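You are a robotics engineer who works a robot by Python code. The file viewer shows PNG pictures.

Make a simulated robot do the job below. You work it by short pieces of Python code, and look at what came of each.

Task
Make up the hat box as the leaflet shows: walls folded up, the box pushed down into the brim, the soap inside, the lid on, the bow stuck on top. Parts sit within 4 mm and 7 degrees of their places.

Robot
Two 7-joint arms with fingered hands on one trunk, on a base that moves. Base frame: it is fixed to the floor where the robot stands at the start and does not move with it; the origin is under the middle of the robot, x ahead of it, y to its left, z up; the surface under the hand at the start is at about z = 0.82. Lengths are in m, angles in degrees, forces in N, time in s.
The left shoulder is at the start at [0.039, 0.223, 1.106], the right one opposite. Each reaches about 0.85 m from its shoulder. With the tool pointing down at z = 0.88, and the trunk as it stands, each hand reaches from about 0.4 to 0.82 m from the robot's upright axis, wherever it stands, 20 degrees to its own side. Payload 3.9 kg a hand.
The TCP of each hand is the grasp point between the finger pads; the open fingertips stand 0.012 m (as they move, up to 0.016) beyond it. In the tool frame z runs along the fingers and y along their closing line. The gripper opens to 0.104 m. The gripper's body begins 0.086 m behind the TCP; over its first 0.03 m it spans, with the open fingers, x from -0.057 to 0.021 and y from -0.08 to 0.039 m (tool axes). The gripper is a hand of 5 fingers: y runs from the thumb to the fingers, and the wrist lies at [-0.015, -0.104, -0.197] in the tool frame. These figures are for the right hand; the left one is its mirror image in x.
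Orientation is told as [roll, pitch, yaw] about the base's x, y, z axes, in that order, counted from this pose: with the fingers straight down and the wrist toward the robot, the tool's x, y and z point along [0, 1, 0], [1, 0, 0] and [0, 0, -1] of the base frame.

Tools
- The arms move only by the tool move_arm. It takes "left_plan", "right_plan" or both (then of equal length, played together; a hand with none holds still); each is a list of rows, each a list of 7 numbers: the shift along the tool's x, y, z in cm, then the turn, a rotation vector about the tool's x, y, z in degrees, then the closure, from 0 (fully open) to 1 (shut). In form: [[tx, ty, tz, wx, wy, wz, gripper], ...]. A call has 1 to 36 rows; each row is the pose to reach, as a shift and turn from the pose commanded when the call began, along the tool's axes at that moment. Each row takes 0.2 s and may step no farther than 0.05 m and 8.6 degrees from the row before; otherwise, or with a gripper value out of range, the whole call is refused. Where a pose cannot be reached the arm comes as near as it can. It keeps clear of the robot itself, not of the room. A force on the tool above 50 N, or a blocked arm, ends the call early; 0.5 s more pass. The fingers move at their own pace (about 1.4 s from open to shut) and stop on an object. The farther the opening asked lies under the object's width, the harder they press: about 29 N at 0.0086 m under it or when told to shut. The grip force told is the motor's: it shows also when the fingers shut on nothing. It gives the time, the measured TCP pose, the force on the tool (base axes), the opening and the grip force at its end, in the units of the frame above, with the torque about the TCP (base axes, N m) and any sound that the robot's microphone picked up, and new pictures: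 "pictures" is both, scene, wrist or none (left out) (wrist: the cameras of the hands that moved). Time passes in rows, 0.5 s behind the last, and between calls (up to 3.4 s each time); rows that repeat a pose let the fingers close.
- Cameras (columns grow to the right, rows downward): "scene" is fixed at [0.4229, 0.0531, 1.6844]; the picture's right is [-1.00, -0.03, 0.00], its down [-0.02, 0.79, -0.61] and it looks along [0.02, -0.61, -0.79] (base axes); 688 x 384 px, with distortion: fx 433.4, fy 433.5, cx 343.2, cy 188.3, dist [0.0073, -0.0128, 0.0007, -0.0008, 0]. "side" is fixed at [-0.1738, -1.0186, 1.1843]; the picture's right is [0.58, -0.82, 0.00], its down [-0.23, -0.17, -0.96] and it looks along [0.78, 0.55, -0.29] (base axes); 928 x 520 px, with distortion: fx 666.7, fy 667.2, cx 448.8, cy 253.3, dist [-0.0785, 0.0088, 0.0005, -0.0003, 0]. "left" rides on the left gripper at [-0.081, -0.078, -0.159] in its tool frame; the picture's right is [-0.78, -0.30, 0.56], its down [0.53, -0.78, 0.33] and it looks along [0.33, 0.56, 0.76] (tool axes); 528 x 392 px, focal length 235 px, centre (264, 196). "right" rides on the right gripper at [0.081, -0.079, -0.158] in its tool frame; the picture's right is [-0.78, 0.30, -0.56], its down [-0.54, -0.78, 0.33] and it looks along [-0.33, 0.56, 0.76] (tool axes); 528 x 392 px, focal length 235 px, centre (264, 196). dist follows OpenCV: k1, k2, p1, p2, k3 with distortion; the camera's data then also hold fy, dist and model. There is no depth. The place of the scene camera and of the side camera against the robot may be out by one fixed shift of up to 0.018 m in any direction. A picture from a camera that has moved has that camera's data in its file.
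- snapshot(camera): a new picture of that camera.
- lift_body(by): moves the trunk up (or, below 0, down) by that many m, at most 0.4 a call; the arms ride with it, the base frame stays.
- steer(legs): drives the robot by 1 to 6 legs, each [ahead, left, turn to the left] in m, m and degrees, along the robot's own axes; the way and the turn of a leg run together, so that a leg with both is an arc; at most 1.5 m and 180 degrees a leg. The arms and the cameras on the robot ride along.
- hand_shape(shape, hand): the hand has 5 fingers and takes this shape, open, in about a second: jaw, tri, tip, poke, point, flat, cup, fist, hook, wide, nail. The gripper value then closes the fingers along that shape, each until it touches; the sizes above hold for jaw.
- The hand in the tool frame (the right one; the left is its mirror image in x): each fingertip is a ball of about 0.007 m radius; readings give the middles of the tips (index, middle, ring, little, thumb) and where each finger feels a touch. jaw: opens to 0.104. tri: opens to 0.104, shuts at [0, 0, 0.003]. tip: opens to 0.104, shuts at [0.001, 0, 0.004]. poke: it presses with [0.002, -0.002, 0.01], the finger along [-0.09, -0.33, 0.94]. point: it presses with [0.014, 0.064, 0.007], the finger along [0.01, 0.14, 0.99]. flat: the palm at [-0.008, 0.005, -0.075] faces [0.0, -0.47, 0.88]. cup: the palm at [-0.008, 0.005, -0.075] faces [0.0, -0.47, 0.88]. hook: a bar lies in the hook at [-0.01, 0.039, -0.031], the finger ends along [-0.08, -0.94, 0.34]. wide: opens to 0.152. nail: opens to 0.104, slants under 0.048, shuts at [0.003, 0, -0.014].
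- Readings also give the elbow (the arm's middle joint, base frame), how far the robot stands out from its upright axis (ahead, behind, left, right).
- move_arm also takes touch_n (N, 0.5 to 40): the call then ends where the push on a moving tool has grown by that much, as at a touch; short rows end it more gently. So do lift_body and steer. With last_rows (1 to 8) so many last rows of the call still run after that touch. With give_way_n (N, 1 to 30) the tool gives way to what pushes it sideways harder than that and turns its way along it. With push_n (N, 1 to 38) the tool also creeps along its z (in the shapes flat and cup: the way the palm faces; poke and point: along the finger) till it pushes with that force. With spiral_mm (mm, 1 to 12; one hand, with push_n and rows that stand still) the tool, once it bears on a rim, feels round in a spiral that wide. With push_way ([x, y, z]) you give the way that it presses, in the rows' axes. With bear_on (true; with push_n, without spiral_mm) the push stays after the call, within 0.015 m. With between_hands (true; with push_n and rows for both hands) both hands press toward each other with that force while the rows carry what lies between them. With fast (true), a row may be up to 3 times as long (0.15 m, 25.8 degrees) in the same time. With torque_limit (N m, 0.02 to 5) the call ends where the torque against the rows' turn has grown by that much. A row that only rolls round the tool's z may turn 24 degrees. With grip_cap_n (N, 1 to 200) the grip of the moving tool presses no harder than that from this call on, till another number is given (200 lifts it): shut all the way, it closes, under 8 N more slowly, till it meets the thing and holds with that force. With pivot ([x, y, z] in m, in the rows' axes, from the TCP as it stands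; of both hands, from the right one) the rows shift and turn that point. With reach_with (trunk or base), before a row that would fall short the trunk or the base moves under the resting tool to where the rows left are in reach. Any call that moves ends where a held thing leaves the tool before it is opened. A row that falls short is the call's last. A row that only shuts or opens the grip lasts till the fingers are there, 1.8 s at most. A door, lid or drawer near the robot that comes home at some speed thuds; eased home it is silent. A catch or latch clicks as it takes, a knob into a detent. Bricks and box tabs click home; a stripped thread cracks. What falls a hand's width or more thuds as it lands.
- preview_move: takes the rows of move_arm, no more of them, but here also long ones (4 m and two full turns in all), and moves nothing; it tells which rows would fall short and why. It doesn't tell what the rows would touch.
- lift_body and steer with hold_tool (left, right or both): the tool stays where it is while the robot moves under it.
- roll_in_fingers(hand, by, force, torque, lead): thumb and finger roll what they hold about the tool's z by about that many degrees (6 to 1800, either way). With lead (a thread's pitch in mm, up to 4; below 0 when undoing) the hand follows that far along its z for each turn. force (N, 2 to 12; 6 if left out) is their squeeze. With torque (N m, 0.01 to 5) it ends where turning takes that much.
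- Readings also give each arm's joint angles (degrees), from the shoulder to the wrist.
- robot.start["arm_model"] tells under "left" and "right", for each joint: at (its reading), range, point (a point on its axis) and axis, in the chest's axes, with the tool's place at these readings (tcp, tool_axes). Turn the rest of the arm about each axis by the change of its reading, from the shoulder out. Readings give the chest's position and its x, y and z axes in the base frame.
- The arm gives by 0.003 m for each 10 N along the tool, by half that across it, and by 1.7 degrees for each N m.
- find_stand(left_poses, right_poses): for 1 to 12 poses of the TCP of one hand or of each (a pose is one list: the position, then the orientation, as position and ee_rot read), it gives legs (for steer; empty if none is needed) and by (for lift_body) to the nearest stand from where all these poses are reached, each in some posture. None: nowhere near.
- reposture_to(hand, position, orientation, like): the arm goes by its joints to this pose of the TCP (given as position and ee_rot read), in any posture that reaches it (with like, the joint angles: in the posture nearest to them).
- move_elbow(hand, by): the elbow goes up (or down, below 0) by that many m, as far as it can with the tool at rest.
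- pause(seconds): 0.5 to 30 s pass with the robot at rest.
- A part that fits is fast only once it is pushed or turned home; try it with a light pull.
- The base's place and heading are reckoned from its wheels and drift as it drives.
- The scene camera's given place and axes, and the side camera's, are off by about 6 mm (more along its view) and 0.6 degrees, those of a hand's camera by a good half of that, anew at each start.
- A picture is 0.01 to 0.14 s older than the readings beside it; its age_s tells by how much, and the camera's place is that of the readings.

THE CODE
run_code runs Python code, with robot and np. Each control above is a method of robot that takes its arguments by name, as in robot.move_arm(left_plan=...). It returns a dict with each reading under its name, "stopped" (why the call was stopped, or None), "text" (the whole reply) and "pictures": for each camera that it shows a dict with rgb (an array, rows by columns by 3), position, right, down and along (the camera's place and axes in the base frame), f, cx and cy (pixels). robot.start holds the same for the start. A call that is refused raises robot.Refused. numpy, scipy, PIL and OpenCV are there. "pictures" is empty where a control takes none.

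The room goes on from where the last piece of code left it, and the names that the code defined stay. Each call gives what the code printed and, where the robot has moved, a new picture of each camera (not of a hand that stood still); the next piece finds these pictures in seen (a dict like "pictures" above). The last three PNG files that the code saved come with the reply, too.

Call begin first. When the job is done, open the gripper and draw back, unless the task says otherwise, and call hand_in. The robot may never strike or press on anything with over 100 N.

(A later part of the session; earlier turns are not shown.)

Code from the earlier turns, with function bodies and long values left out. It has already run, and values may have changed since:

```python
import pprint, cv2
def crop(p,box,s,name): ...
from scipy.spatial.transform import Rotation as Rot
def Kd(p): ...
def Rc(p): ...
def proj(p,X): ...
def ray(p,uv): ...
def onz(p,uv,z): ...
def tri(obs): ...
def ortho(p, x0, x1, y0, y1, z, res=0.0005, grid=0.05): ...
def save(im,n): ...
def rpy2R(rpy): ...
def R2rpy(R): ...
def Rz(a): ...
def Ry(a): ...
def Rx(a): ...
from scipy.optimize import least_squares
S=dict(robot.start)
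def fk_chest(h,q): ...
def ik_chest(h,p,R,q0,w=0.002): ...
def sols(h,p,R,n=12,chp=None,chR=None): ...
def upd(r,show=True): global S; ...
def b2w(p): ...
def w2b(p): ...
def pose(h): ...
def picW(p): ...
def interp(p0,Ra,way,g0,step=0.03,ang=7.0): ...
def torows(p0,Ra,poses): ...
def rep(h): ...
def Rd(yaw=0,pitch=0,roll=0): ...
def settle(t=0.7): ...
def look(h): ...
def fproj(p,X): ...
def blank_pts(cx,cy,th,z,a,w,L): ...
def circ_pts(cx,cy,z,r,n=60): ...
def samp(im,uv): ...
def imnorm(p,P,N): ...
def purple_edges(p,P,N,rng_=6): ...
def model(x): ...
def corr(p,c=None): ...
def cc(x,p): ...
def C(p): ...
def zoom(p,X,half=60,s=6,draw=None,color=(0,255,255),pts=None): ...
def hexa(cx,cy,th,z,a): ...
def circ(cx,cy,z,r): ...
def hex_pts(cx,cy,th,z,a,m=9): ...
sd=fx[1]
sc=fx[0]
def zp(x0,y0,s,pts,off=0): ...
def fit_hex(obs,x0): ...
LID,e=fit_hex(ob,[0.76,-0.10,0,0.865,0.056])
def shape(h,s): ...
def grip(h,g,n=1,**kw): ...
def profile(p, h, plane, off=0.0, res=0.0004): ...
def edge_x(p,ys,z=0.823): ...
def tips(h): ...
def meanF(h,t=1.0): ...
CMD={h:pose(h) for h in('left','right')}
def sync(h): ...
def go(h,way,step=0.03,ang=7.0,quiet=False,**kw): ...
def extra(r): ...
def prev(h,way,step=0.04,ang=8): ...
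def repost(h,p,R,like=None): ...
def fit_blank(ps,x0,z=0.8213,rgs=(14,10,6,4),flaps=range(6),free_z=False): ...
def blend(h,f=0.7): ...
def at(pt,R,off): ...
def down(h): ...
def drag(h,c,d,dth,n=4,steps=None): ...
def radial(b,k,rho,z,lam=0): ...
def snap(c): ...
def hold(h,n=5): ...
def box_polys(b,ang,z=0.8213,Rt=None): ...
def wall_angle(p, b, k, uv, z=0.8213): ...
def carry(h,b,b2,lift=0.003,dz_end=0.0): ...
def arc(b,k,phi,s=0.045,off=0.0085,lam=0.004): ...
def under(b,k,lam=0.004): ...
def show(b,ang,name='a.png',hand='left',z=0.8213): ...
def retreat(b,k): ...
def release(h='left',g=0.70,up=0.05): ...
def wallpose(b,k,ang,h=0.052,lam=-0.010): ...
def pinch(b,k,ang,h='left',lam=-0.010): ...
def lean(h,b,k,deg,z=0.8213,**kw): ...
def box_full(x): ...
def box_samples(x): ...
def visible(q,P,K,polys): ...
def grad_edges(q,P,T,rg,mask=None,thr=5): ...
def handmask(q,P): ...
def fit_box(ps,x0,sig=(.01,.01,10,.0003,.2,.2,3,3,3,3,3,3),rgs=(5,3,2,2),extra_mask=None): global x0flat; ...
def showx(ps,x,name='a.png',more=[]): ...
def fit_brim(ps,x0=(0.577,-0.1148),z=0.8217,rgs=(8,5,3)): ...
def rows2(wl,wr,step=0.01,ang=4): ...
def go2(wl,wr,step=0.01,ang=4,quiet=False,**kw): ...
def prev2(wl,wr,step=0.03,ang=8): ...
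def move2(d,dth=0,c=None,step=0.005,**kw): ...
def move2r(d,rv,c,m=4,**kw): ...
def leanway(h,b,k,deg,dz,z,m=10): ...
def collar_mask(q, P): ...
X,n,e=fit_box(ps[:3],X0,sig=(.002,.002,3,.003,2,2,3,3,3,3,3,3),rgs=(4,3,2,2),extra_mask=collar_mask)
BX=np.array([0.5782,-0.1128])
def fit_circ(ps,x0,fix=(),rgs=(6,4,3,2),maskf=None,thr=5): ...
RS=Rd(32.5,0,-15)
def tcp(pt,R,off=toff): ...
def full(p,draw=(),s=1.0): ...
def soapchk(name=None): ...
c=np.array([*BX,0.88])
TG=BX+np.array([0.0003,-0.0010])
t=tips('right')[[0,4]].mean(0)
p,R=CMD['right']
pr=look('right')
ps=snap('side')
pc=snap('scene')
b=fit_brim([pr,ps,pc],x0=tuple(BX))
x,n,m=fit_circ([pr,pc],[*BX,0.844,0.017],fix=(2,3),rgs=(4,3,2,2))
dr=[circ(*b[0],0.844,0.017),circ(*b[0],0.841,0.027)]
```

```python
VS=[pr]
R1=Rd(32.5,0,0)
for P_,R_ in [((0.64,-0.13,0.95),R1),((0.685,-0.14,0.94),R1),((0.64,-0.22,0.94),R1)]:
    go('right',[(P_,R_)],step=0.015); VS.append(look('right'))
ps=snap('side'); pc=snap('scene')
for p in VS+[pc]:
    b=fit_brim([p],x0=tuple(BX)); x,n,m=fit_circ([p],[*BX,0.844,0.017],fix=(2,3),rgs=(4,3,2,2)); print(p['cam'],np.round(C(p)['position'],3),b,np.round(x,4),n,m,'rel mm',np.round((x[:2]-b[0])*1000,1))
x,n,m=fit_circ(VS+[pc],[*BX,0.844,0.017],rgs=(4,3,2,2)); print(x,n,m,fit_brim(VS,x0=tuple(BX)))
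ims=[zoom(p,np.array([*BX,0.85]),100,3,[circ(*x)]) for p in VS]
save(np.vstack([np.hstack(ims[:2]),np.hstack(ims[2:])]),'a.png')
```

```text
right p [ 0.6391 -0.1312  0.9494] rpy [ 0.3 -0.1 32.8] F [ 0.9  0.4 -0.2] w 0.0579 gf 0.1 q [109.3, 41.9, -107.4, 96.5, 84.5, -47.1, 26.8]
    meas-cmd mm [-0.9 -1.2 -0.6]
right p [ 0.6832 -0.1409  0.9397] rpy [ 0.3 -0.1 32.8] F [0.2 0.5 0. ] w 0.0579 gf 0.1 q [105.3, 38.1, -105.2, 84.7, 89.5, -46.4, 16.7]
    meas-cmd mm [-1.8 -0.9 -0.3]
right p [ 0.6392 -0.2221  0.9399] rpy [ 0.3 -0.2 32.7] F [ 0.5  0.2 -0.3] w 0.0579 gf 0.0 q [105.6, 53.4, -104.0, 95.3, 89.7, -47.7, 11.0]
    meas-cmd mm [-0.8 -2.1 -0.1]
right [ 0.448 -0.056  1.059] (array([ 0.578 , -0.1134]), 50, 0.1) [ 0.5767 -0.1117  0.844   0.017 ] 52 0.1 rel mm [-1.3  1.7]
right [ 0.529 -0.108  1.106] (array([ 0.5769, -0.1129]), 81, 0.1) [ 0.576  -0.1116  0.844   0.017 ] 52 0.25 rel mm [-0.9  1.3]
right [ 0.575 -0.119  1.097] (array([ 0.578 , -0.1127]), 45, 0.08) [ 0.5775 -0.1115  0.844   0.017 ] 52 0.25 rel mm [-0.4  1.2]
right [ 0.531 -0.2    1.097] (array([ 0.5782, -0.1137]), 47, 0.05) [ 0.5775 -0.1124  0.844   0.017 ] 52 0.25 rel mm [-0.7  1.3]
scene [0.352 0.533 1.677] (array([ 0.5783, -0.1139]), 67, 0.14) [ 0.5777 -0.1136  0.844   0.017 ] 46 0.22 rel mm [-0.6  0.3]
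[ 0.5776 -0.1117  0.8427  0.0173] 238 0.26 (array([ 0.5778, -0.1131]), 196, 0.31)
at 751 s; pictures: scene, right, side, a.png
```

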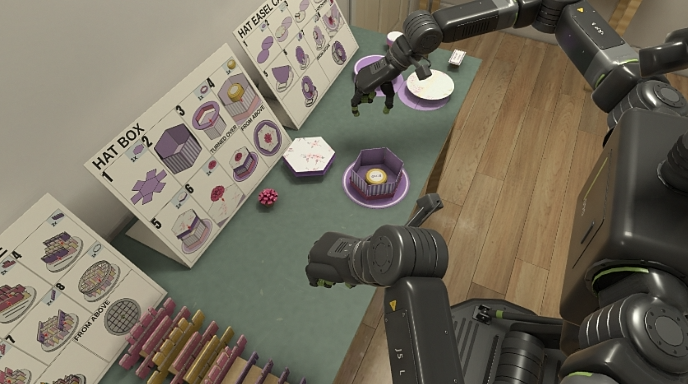

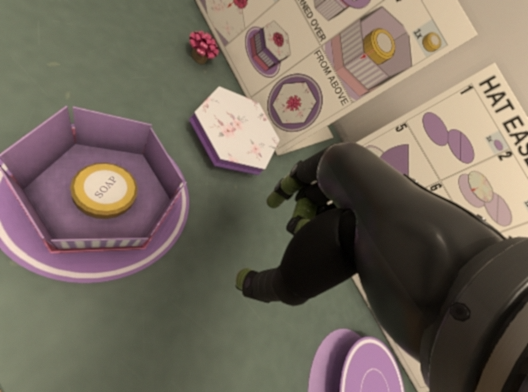

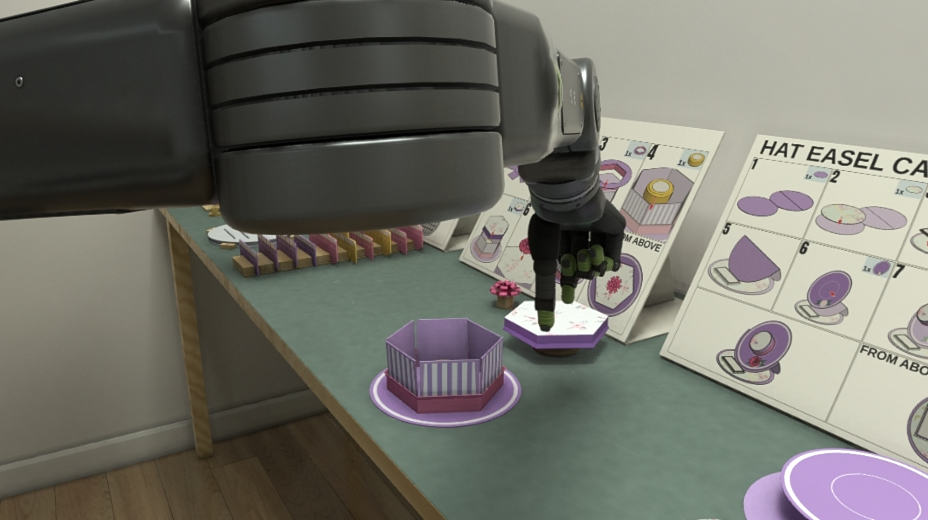

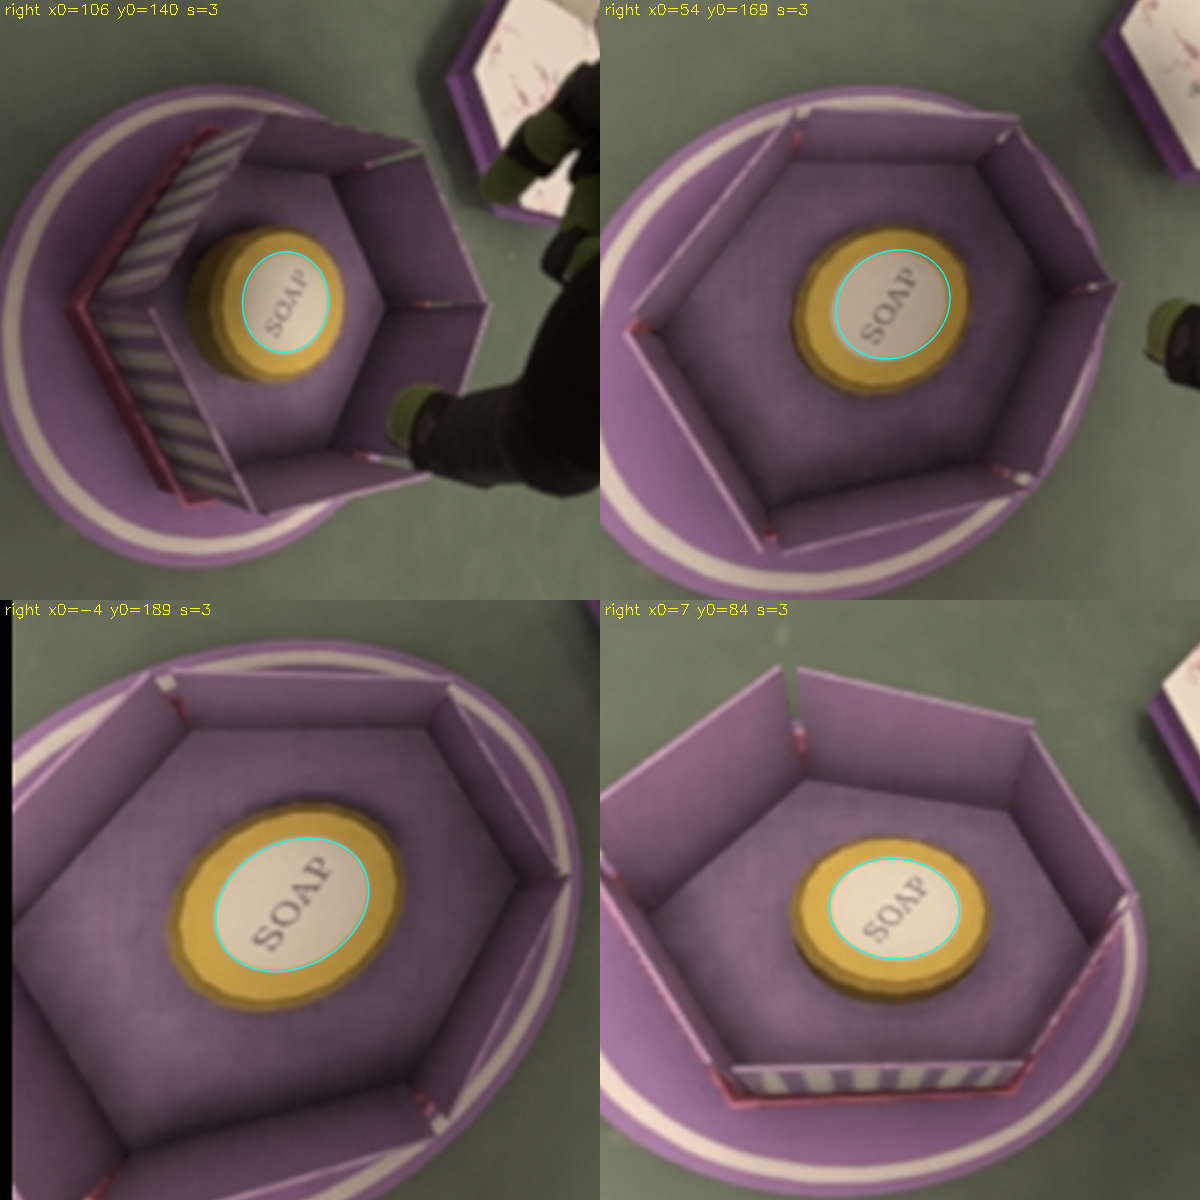

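```python
print(np.round(X,4) if 'X' in globals() else None)
print(LID)
X0=np.array([0.5779,-0.1131,2.3,0.8215,0,0,89,89,89,89,89,89])
Xb,n,m=fit_box(VS+[ps,pc],X0,extra_mask=collar_mask); print(np.round(Xb,4),n,m)
for p in VS+[ps]:
    xb,n,m=fit_box([p],Xb,sig=(.002,.002,2,.0001,.02,.02,3,3,3,3,3,3),rgs=(3,2,2),extra_mask=collar_mask); print(np.round(xb[:3],4),np.round(xb[6:],1),n,round(m,2))
def rect(p,cx,cy,z,half=0.075,res=0.00025,draw=()):
    q=C(p); n=int(2*half/res); a=(np.arange(n)-n/2+.5)*res
    Yg,Xg=np.meshgrid(cy-a,cx-a)   # up = +x, left = +y
    uv=fproj(q,np.c_[Xg.ravel(),Yg.ravel(),np.full(n*n,z)]).reshape(n,n,2).astype(np.float32)
    im=cv2.remap(np.ascontiguousarray(p['rgb']),uv[...,0],uv[...,1],cv2.INTER_CUBIC)
    for poly in draw:
        pp=np.c_[(cy-poly[:,1])/res+n/2-.5,(cx-poly[:,0])/res+n/2-.5]
        cv2.polylines(im,[np.round(pp*8).astype(np.int32)],False,(0,255,255),1,cv2.LINE_AA,3)
    return im
ims=[rect(p,Xb[0],Xb[1],0.8815,draw=[hexa(Xb[0],Xb[1],Xb[2],0,0.0585)]) for p in VS]
save(np.vstack([np.hstack(ims[:2]),np.hstack(ims[2:])]),'a.png')
L=[0.7545,-0.0955,-0.6]
dr=[hexa(*L,0.862,0.057),hexa(*L,0.8455,0.0594)]
ims=[zoom(p,np.array([*L[:2],0.855]),75,4,dr) for p in (VS[1],VS[2],VS[3],ps)]
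save(np.vstack([np.hstack(ims[:2]),np.hstack(ims[2:])]),'b.png')
```

```text
[ 0.5779 -0.1122  2.4791  0.8214  0.245   0.262  93.4907 88.5277 87.069  85.6745 87.7301 89.3098]
[ 0.7544 -0.0955 -0.6113  0.8646  0.0576]
[ 0.578  -0.1136  2.6142  0.8213  0.7462  0.0604 93.0476 88.2146 86.8701 86.4517 88.9044 90.4254] 387 0.4773286732996728
[ 0.5776 -0.1134  2.6244] [94.  88.7 87.2 86.3 89.1 91. ] 61 0.04
[ 0.5768 -0.1138  2.5218] [92.7 88.1 87.4 87.7 89.3 90.5] 69 0.17
[ 0.5786 -0.1132  2.6767] [93.1 88.9 87.4 86.5 88.6 90.2] 62 0.09
[ 0.5782 -0.1143  2.5648] [93.1 87.  86.1 87.6 89.3 90.5] 79 0.05
[ 0.5785 -0.1136  2.712 ] [93.7 87.3 85.9 85.7 91.1 91. ] 54 0.05
at 751 s; pictures: a.png, b.png
```

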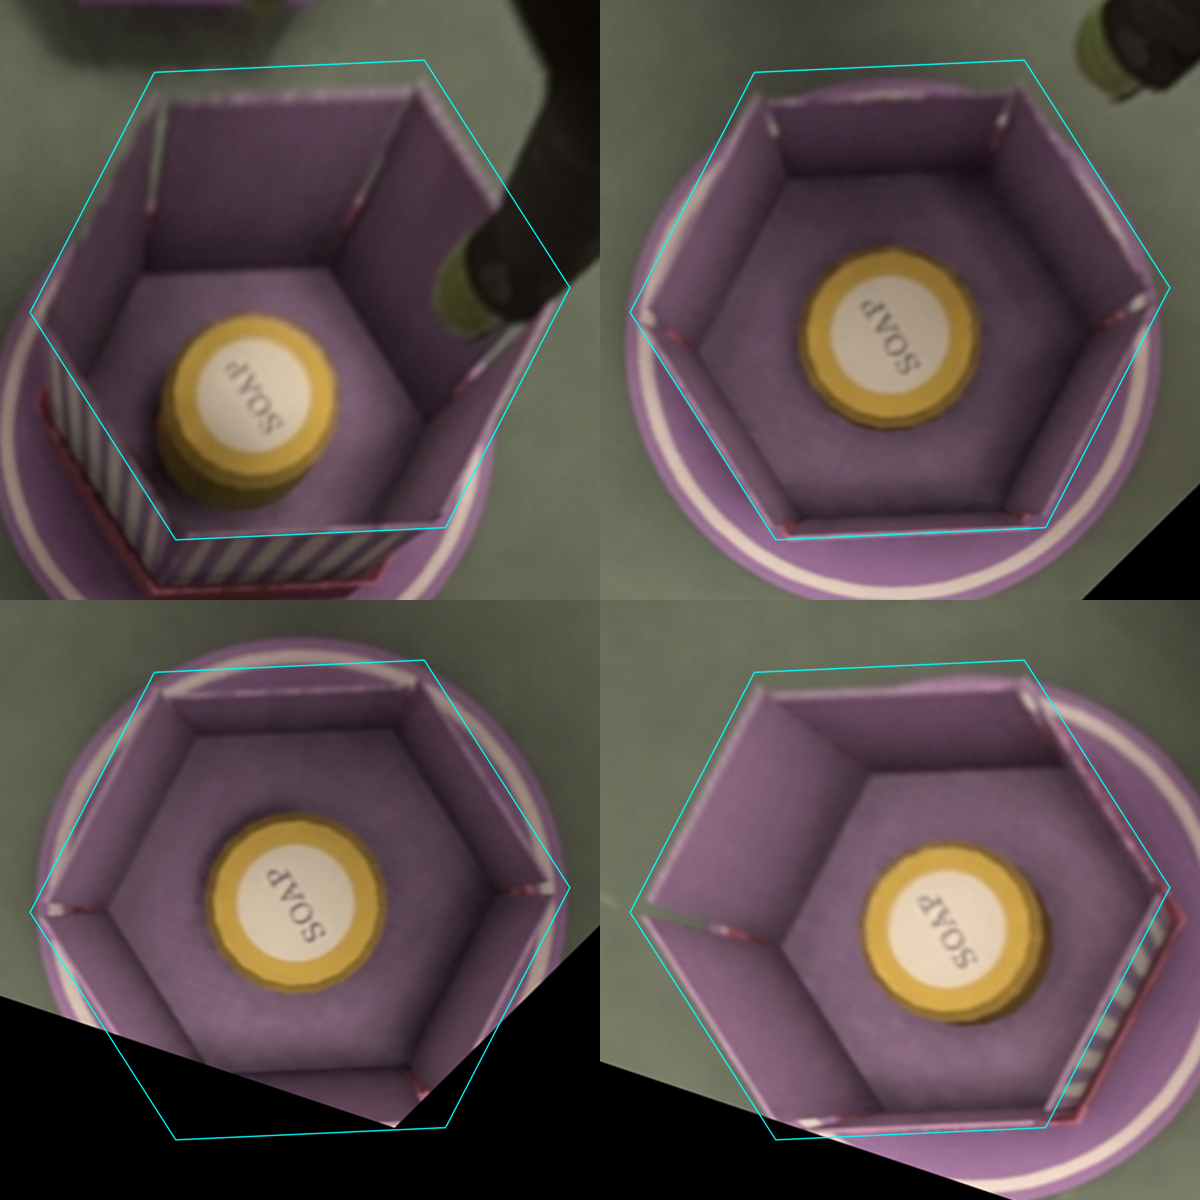

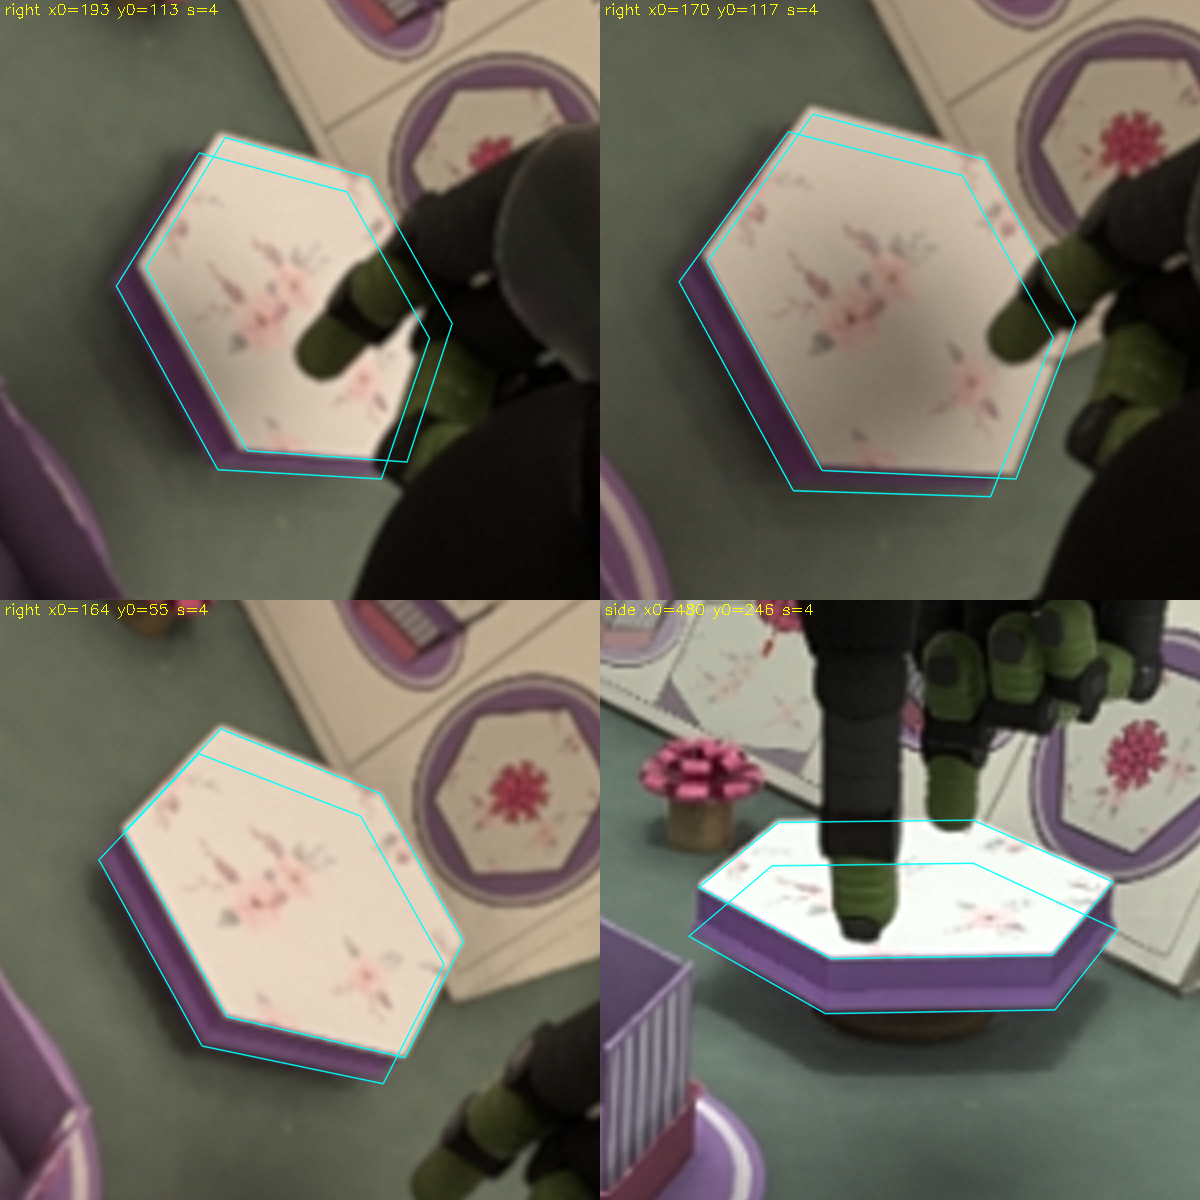

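```python
print('BR',onz(C(sd),np.array([624.8,343.3]),0.821))
print('BL',onz(C(sc),np.array([190.,268]),0.821))
print('TR',tri([(C(sd),np.array([724.3,131.3])),(C(sc),np.array([243.,45]))]))
print('TL',tri([(C(sd),np.array([530.5,110.5])),(C(sc),np.array([84.,166]))]))
go('right',[((0.60,-0.25,0.97),Rd(45,0,0))],step=0.015)
shape('right','wide')
def ttool(): 
    return np.array(S['right_fingertips'])
for g in (0,0.1,0.18,0.25,0.32):
    r=grip('right',g,n=2,grip_cap_n=200); print(g,S['right_grip_width'] if 'right_grip_width' in S else [ (k,S[k]) for k in S if 'right_grip' in k]); print(np.round(ttool(),4).tolist())
grip('right',0.2,n=2)
pr=look('right'); ps=snap('side'); pc=snap('scene')
save(np.hstack([zoom(ps,pose('right')[0]+[0,0,0.03],100,3),zoom(pc,pose('right')[0]+[0,0,0.03],60,5)]),'a.png')
```

```text
BR [[ 0.8377 -0.1372  0.821 ]]
BL [[0.8552 0.2786 0.821 ]]
TR (array([ 0.9481, -0.1689,  1.0858]), [array([-3. ,  3.8]), array([-0.7, -2.5])])
TL (array([1.0007, 0.2709, 1.0848]), [array([ 0.5, -0.6]), array([0.4, 0.7])])
right p [ 0.5984 -0.2512  0.969 ] rpy [-0.1 -0.4 44.7] F [-0.5 -0.7 -0.4] w 0.0579 gf 0.1 q [106.5, 61.6, -99.2, 98.9, 101.7, -53.6, -9.8]
    meas-cmd mm [-1.6 -1.2 -1. ]
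  >> left_mean force: [0.3, 0.07, -0.07] | right_mean force: [-0.27, 0.09, 0.04]
0 0.1521
[[0.0061, 0.0818, -0.0141], [-0.0114, 0.0823, -0.0127], [-0.0282, 0.0845, -0.0171], [-0.0459, 0.0767, -0.0382], [-0.0002, -0.0844, -0.0149]]
  >> left_mean force: [0.18, 0.18, 0.07] | right_mean force: [0.01, 0.03, -0.22]
0.1 0.1355
[[0.0054, 0.0696, -0.0045], [-0.0113, 0.0725, -0.0056], [-0.0268, 0.0756, -0.0117], [-0.0446, 0.072, -0.0308], [0.0004, -0.067, -0.0023]]
  >> left_mean force: [0.13, 0.02, -0.07] | right_mean force: [-0.17, 0.01, 0.0]
0.18 0.1251
[[0.0058, 0.0688, -0.0035], [-0.011, 0.0699, -0.0022], [-0.0269, 0.0702, -0.0056], [-0.0434, 0.0673, -0.0266], [-0.0006, -0.0703, -0.0038]]
  >> left_mean force: [-0.06, -0.01, 0.18] | right_mean force: [-0.12, -0.12, 0.08]
0.25 0.1144
[[0.0053, 0.0626, -0.0007], [-0.0107, 0.0645, 0.0006], [-0.0273, 0.0648, -0.0022], [-0.0434, 0.0624, -0.0217], [0.0004, -0.0654, -0.0014]]
  >> left_mean force: [0.02, 0.22, -0.19] | right_mean force: [-0.03, 0.06, -0.21]
0.32 0.0985
[[0.006, 0.0542, 0.0038], [-0.0108, 0.0575, 0.0045], [-0.027, 0.06, 0.0017], [-0.0435, 0.056, -0.019], [-0.0008, -0.0597, 0.0022]]
  >> left_mean force: [0.07, 0.1, 0.04] | right_mean force: [0.11, -0.2, 0.21]
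at 760 s; pictures: scene, right, side, a.png
```

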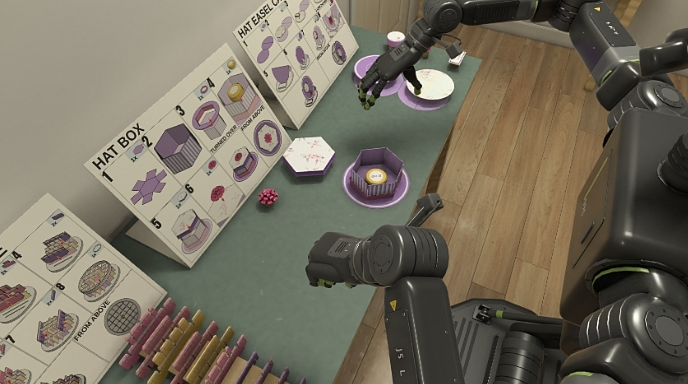

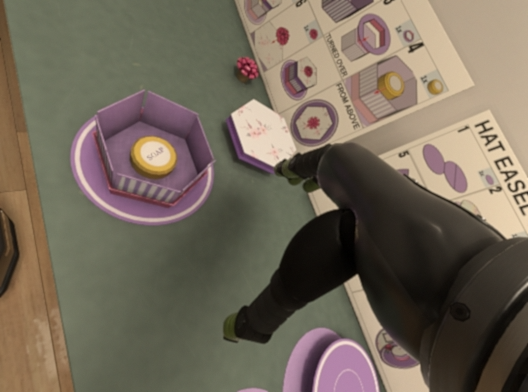

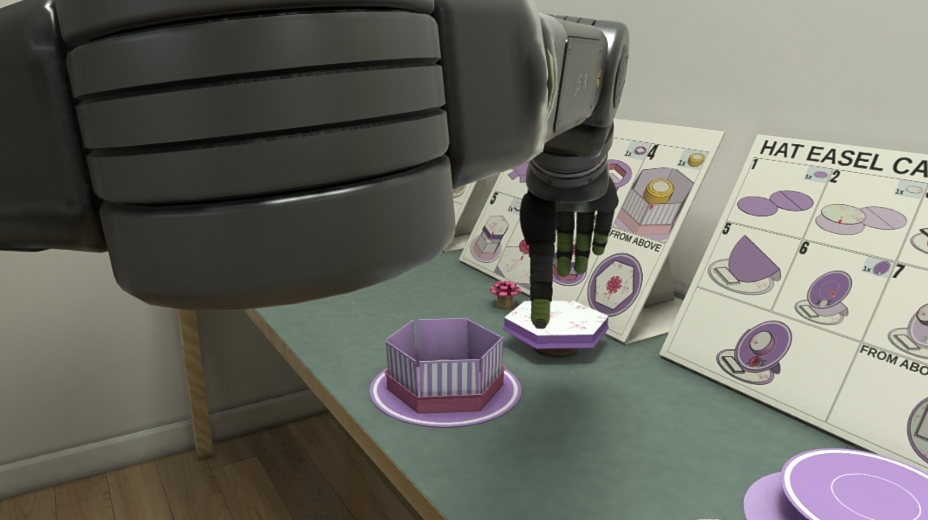

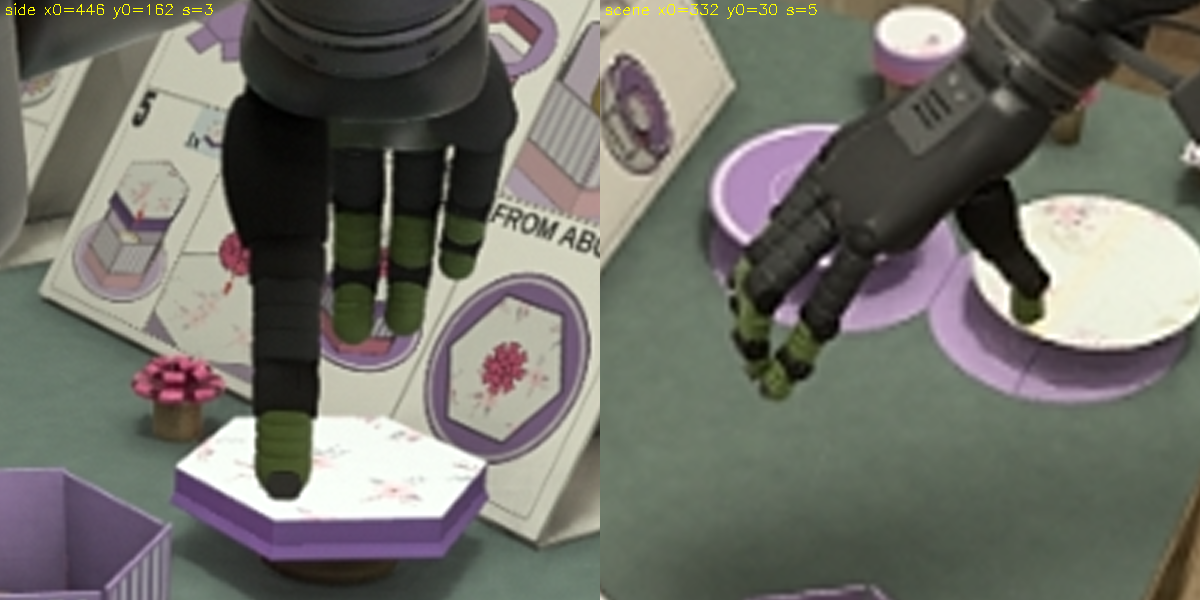

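```python
LC=np.array([0.7543,-0.0953]); RL=Rd(59.4,0,0); loff=np.array([-0.005,0,0])
BX=np.array([0.5780,-0.1134]); RB=Rd(62.6,0,0)
prev('right',[(tcp([*LC,0.95],RL,loff),RL),(tcp([*LC,0.856],RL,loff),RL),(tcp([*LC,0.93],RL,loff),RL),(tcp([*BX,0.93],RB,loff),RB),(tcp([*BX,0.875],RB,loff),RB)])
grip('right',0.08,n=3)
go('right',[((0.68,-0.19,0.96),RL)],step=0.015); L1=look('right')
go('right',[(tcp([*LC,0.95],RL,loff),RL)],step=0.012); blend('right'); L2=look('right'); print(tips('right'))
ps=snap('side'); pc=snap('scene')
def hex_edges(cx,cy,th,z,a,m=9):
    H=hexa(cx,cy,th,z,a); f=np.linspace(.12,.88,m)
    P=np.concatenate([H[k]+(H[k+1]-H[k])*f[:,None] for k in range(6)]); T=np.concatenate([np.tile(H[k+1]-H[k],(m,1)) for k in range(6)]); return P,T
def fit_lid(ps,x0,sig=(.01,.01,10,.01,.01,.05,.05),rgs=(5,3,2,2)):
    # x: cx,cy,th,z,a,tilt_x(deg about x),tilt_y
    x0=np.array(list(x0)+[0,0][:7-len(x0)],float); x=x0.copy(); sig=np.array(sig,float)
    def geo(x):
        P,T=hex_edges(0,0,x[2],0,x[4]); Rm=Rot.from_rotvec(np.radians([x[5],x[6],0])).as_matrix(); return P@Rm.T+[x[0],x[1],x[3]],T@Rm.T
    for rg in rgs:
        P,T=geo(x); obs=[]
        for p in ps:
            q=C(p); cen=np.array([x[0],x[1],x[3]]); inn=P+(cen-P)*0.12
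            br=samp(q['rgb'],fproj(q,inn)).min(1)>85
            i,U,N=grad_edges(q,P,T,rg,br&handmask(q,P-(cen-P)*0.05),8)
            if len(i): obs.append((q,i,U,N))
        def res(x):
            P=geo(x)[0]; return np.r_[np.concatenate([((fproj(q,P[i])-U)*N).sum(1) for q,i,U,N in obs]),(x-x0)/sig*0.7]
        s=least_squares(res,x,loss='cauchy',f_scale=0.5,x_scale=sig); x=s.x
    return x,len(s.fun)-7,round(float(np.median(np.abs(s.fun[:-7]))),2)
xl,n,m=fit_lid([L1,L2,ps,pc]+VS[1:],[*LC,-0.6,0.862,0.057]); print(np.round(xl,4),n,m)
for p in [L1,L2,ps,pc]: print(p['cam'],[np.round(v,4) for v in fit_lid([p],xl,sig=(.01,.01,10,.0001,.001,.05,.05))])
dr=[hexa(*xl[:5]),hexa(*xl[:3],0.8455,0.0594)]
save(np.hstack([zoom(p,np.array([*LC,0.86]),75,4,dr) for p in (L1,L2)]),'a.png')
```

```text
every row is in reach
right fingertips at the last pose, as now bent (base frame): [[0.413, -0.568, 0.876], [0.424, -0.581, 0.876], [0.435, -0.593, 0.88], [0.444, -0.606, 0.9], [0.313, -0.66, 0.878]]
  >> left_mean force: [-0.09, 0.06, -0.1] | right_mean force: [0.01, -0.04, -0.04]
right p [ 0.679  -0.1898  0.9611] rpy [ 0.2  0.2 59.5] F [-1.   0.  -0.1] w 0.1392 gf 0.1 q [102.6, 41.2, -98.2, 71.9, 117.1, -57.8, -35.3]
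    meas-cmd mm [-1.   0.2  1.1]
right p [ 0.7484 -0.091   0.9507] rpy [ 0.1  0.1 59.5] F [-0.1 -0.8  0.2] w 0.1392 gf 0.1 q [99.4, 18.2, -96.3, 44.7, 119.1, -59.7, -39.4]
    meas-cmd mm [-1.6  1.8  0.7]
[[ 0.7821 -0.0222  0.9603]
 [ 0.798  -0.0294  0.9592]
 [ 0.8117 -0.0375  0.9628]
 [ 0.8225 -0.0521  0.9817]
 [ 0.71   -0.1558  0.9614]]
[ 0.7545 -0.0946 -0.6597  0.8622  0.0577  0.0041  0.003 ] 326 0.26
right [array([ 0.7535, -0.0941, -0.5453,  0.8622,  0.0574,  0.0071,  0.0051]), np.int64(54), np.float64(0.02)]
right [array([ 0.7561, -0.0946, -0.7015,  0.8622,  0.0573,  0.0049,  0.0035]), np.int64(49), np.float64(0.02)]
side [array([ 0.755 , -0.0948, -0.6432,  0.8622,  0.0576,  0.0031,  0.0026]), np.int64(49), np.float64(0.01)]
scene [array([ 0.7555, -0.096 , -0.509 ,  0.8622,  0.0575,  0.0037,  0.0029]), np.int64(52), np.float64(0.01)]
at 768 s; pictures: scene, right, side, a.png
```

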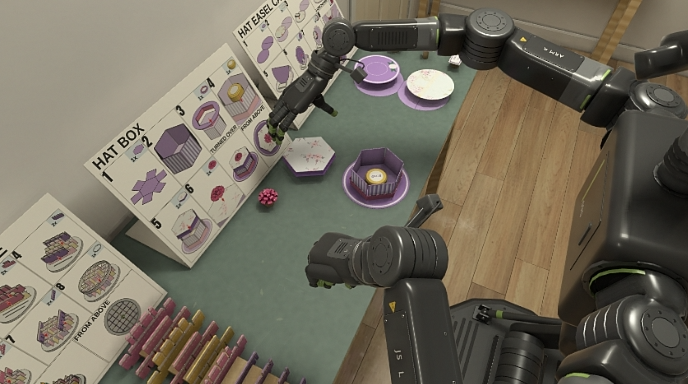

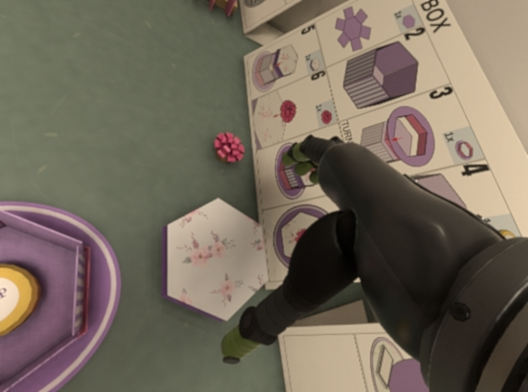

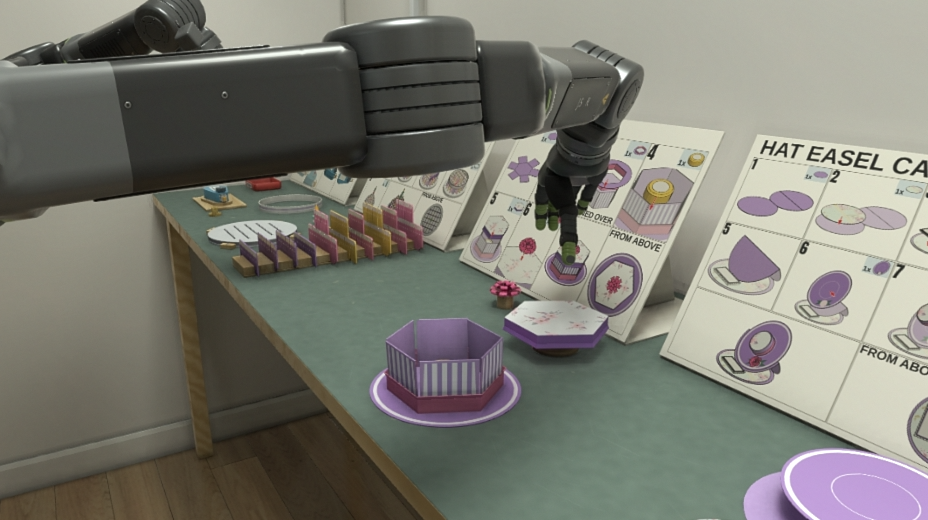

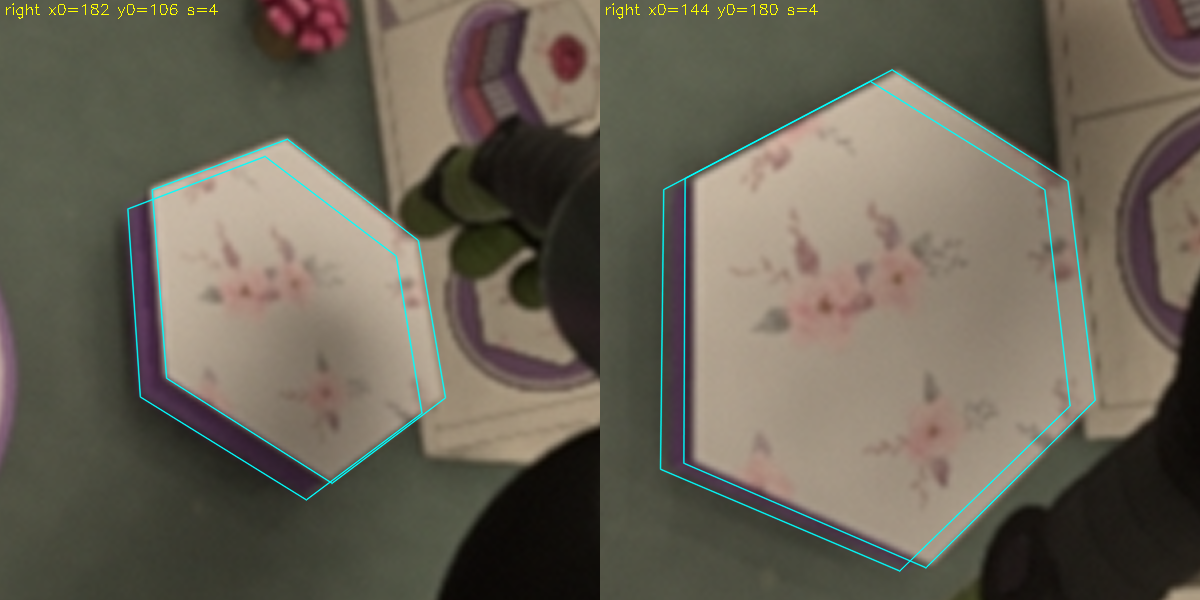

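```python
LC=np.array([0.7548,-0.0947])
go('right',[(tcp([*LC,0.91],RL,loff),RL)],step=0.006); blend('right')
go('right',[(tcp([*LC,0.878],RL,loff),RL)],step=0.004); blend('right'); print(tips('right'))
pr=look('right'); ps=snap('side'); pc=snap('scene')
for p in [pr,ps,pc]: print(p['cam'],[np.round(v,4) for v in fit_lid([p],xl,sig=(.01,.01,10,.0001,.001,.05,.05))])
cl=np.array([*LC,0.87])
save(np.hstack([zoom(ps,cl,100,3,dr),zoom(pc,cl,60,5,dr)]),'a.png')
```

```text
right p [ 0.7494 -0.0929  0.9109] rpy [ 0.   0.1 59.5] F [-0.6 -0.4 -0.1] w 0.1392 gf 0.0 q [95.5, 18.0, -96.9, 43.8, 119.2, -56.4, -41.9]
    meas-cmd mm [-1.1 -0.8  0.9]
right p [ 0.7503 -0.0939  0.8767] rpy [ 0.   0.1 59.5] F [ 0.4  0.2 -0.3] w 0.1392 gf 0.0 q [91.8, 17.4, -96.0, 42.4, 118.1, -54.3, -43.8]
    meas-cmd mm [-0.2 -1.7 -1.3]
[[ 0.7838 -0.026   0.8852]
 [ 0.7997 -0.0333  0.8841]
 [ 0.8135 -0.0413  0.8877]
 [ 0.8243 -0.0559  0.9066]
 [ 0.7118 -0.1596  0.8863]]
right [array([ 0.7545, -0.0946, -0.4567,  0.8622,  0.0576,  0.004 ,  0.0029]), np.int64(28), np.float64(0.01)]
side [array([ 0.755 , -0.0948, -0.6941,  0.8622,  0.0575,  0.004 ,  0.001 ]), np.int64(45), np.float64(0.01)]
scene [array([ 0.7555, -0.096 , -0.6703,  0.8622,  0.0574,  0.0043,  0.0027]), np.int64(37), np.float64(0.01)]
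at 774 s; pictures: scene, right, side, a.png
```

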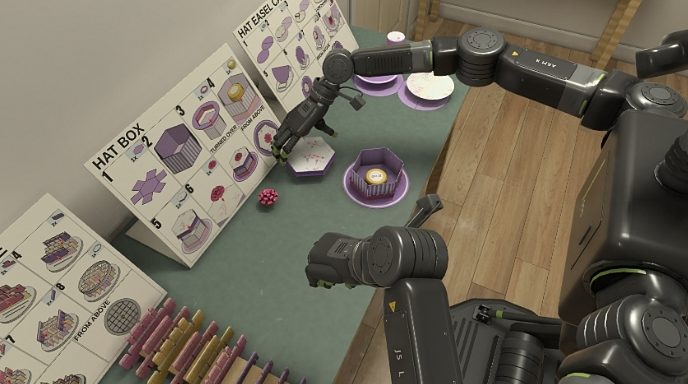

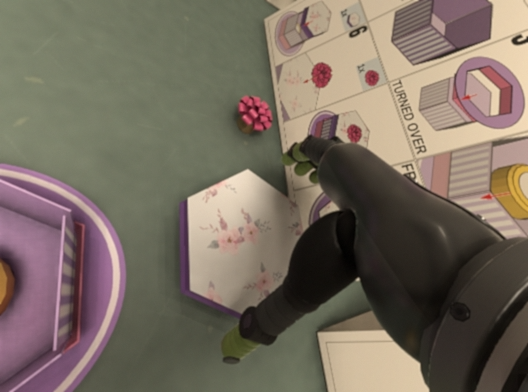

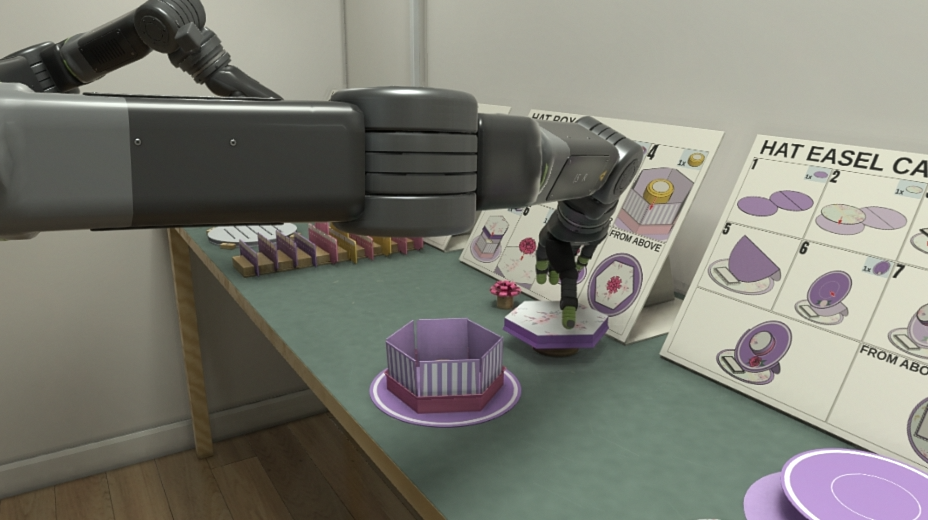

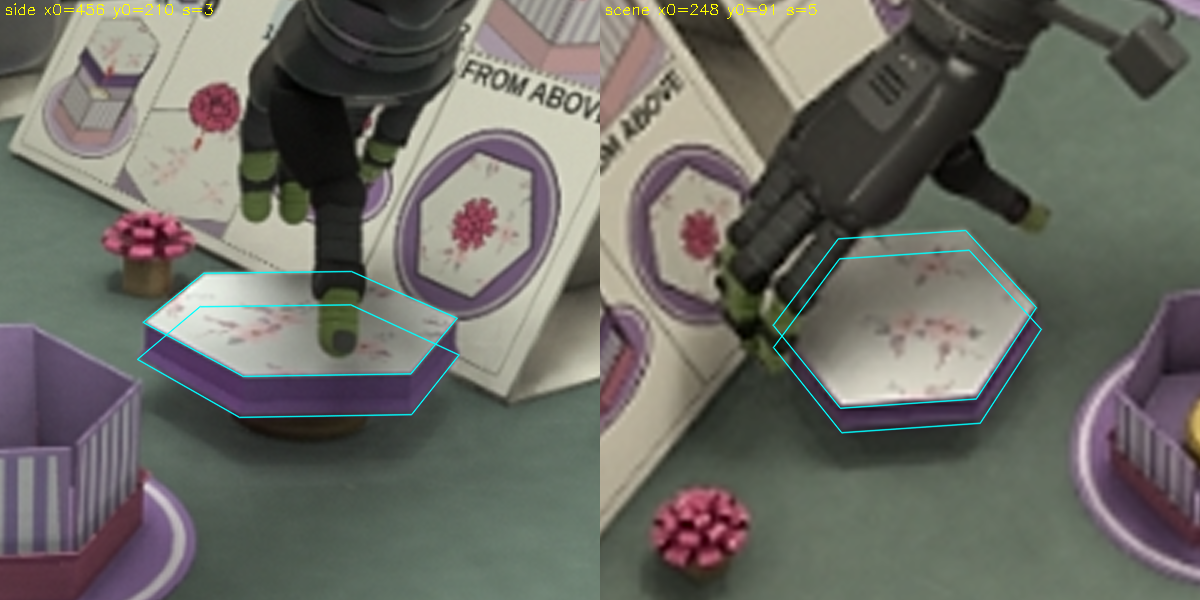

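```python
go('right',[(tcp([*LC,0.8555],RL,loff),RL)],step=0.003); blend('right')
grip('right',0.14,n=3); grip('right',0.19,n=4,grip_cap_n=4); print(tips('right')); rep('right')
pr=look('right'); ps=snap('side'); pc=snap('scene')
for p in [pr,ps,pc]: print(p['cam'],[np.round(v,4) for v in fit_lid([p],xl,sig=(.01,.01,10,.0001,.001,.05,.05))])
save(np.hstack([zoom(ps,cl,75,4,dr),zoom(pc,cl,50,6,dr)]),'a.png'); save(zoom(pr,cl,130,3,dr),'b.png')
u=np.array([np.cos(np.radians(59.4)),np.sin(np.radians(59.4))]); print('along',(tips('right')[:,:2]-LC)@u)
```

```text
right p [ 0.7512 -0.093   0.8566] rpy [ 0.  -0.2 59.5] F [-0.7  0.5 -0.5] w 0.1392 gf 0.1 q [89.6, 17.2, -95.3, 41.9, 117.4, -52.7, -45.0]
    meas-cmd mm [ 0.7 -0.9  1.1]
  >> left_mean force: [-0.05, -0.14, 0.13] | right_mean force: [-0.1, 0.12, -0.05]
  >> left_mean force: [-0.39, -0.33, 0.05] | right_mean force: [0.02, -0.01, 0.04]
[[ 0.7803 -0.0315  0.8605]
 [ 0.7962 -0.0392  0.8572]
 [ 0.81   -0.0483  0.8611]
 [ 0.8218 -0.0581  0.8831]
 [ 0.7161 -0.1529  0.8605]]
right p [ 0.7514 -0.093   0.8563] rpy [ 0.  -0.2 59.5] F [0.1 0.9 0.1] w 0.123 gf 0.0 q [89.5, 17.1, -95.3, 41.7, 117.4, -52.7, -45.1]
right [array([ 0.756 , -0.0931, -0.097 ,  0.8622,  0.0577,  0.0042,  0.003 ]), np.int64(24), np.float64(0.0)]
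side [array([ 0.7562, -0.0937, -0.2255,  0.8622,  0.0575,  0.0021,  0.0017]), np.int64(38), np.float64(0.01)]
scene [array([ 0.7569, -0.095 , -0.6279,  0.8622,  0.0578,  0.0035,  0.0024]), np.int64(26), np.float64(0.05)]
along [ 0.0674  0.0687  0.0681  0.0657 -0.0697]
at 780 s; pictures: scene, right, side, a.png, b.png
```

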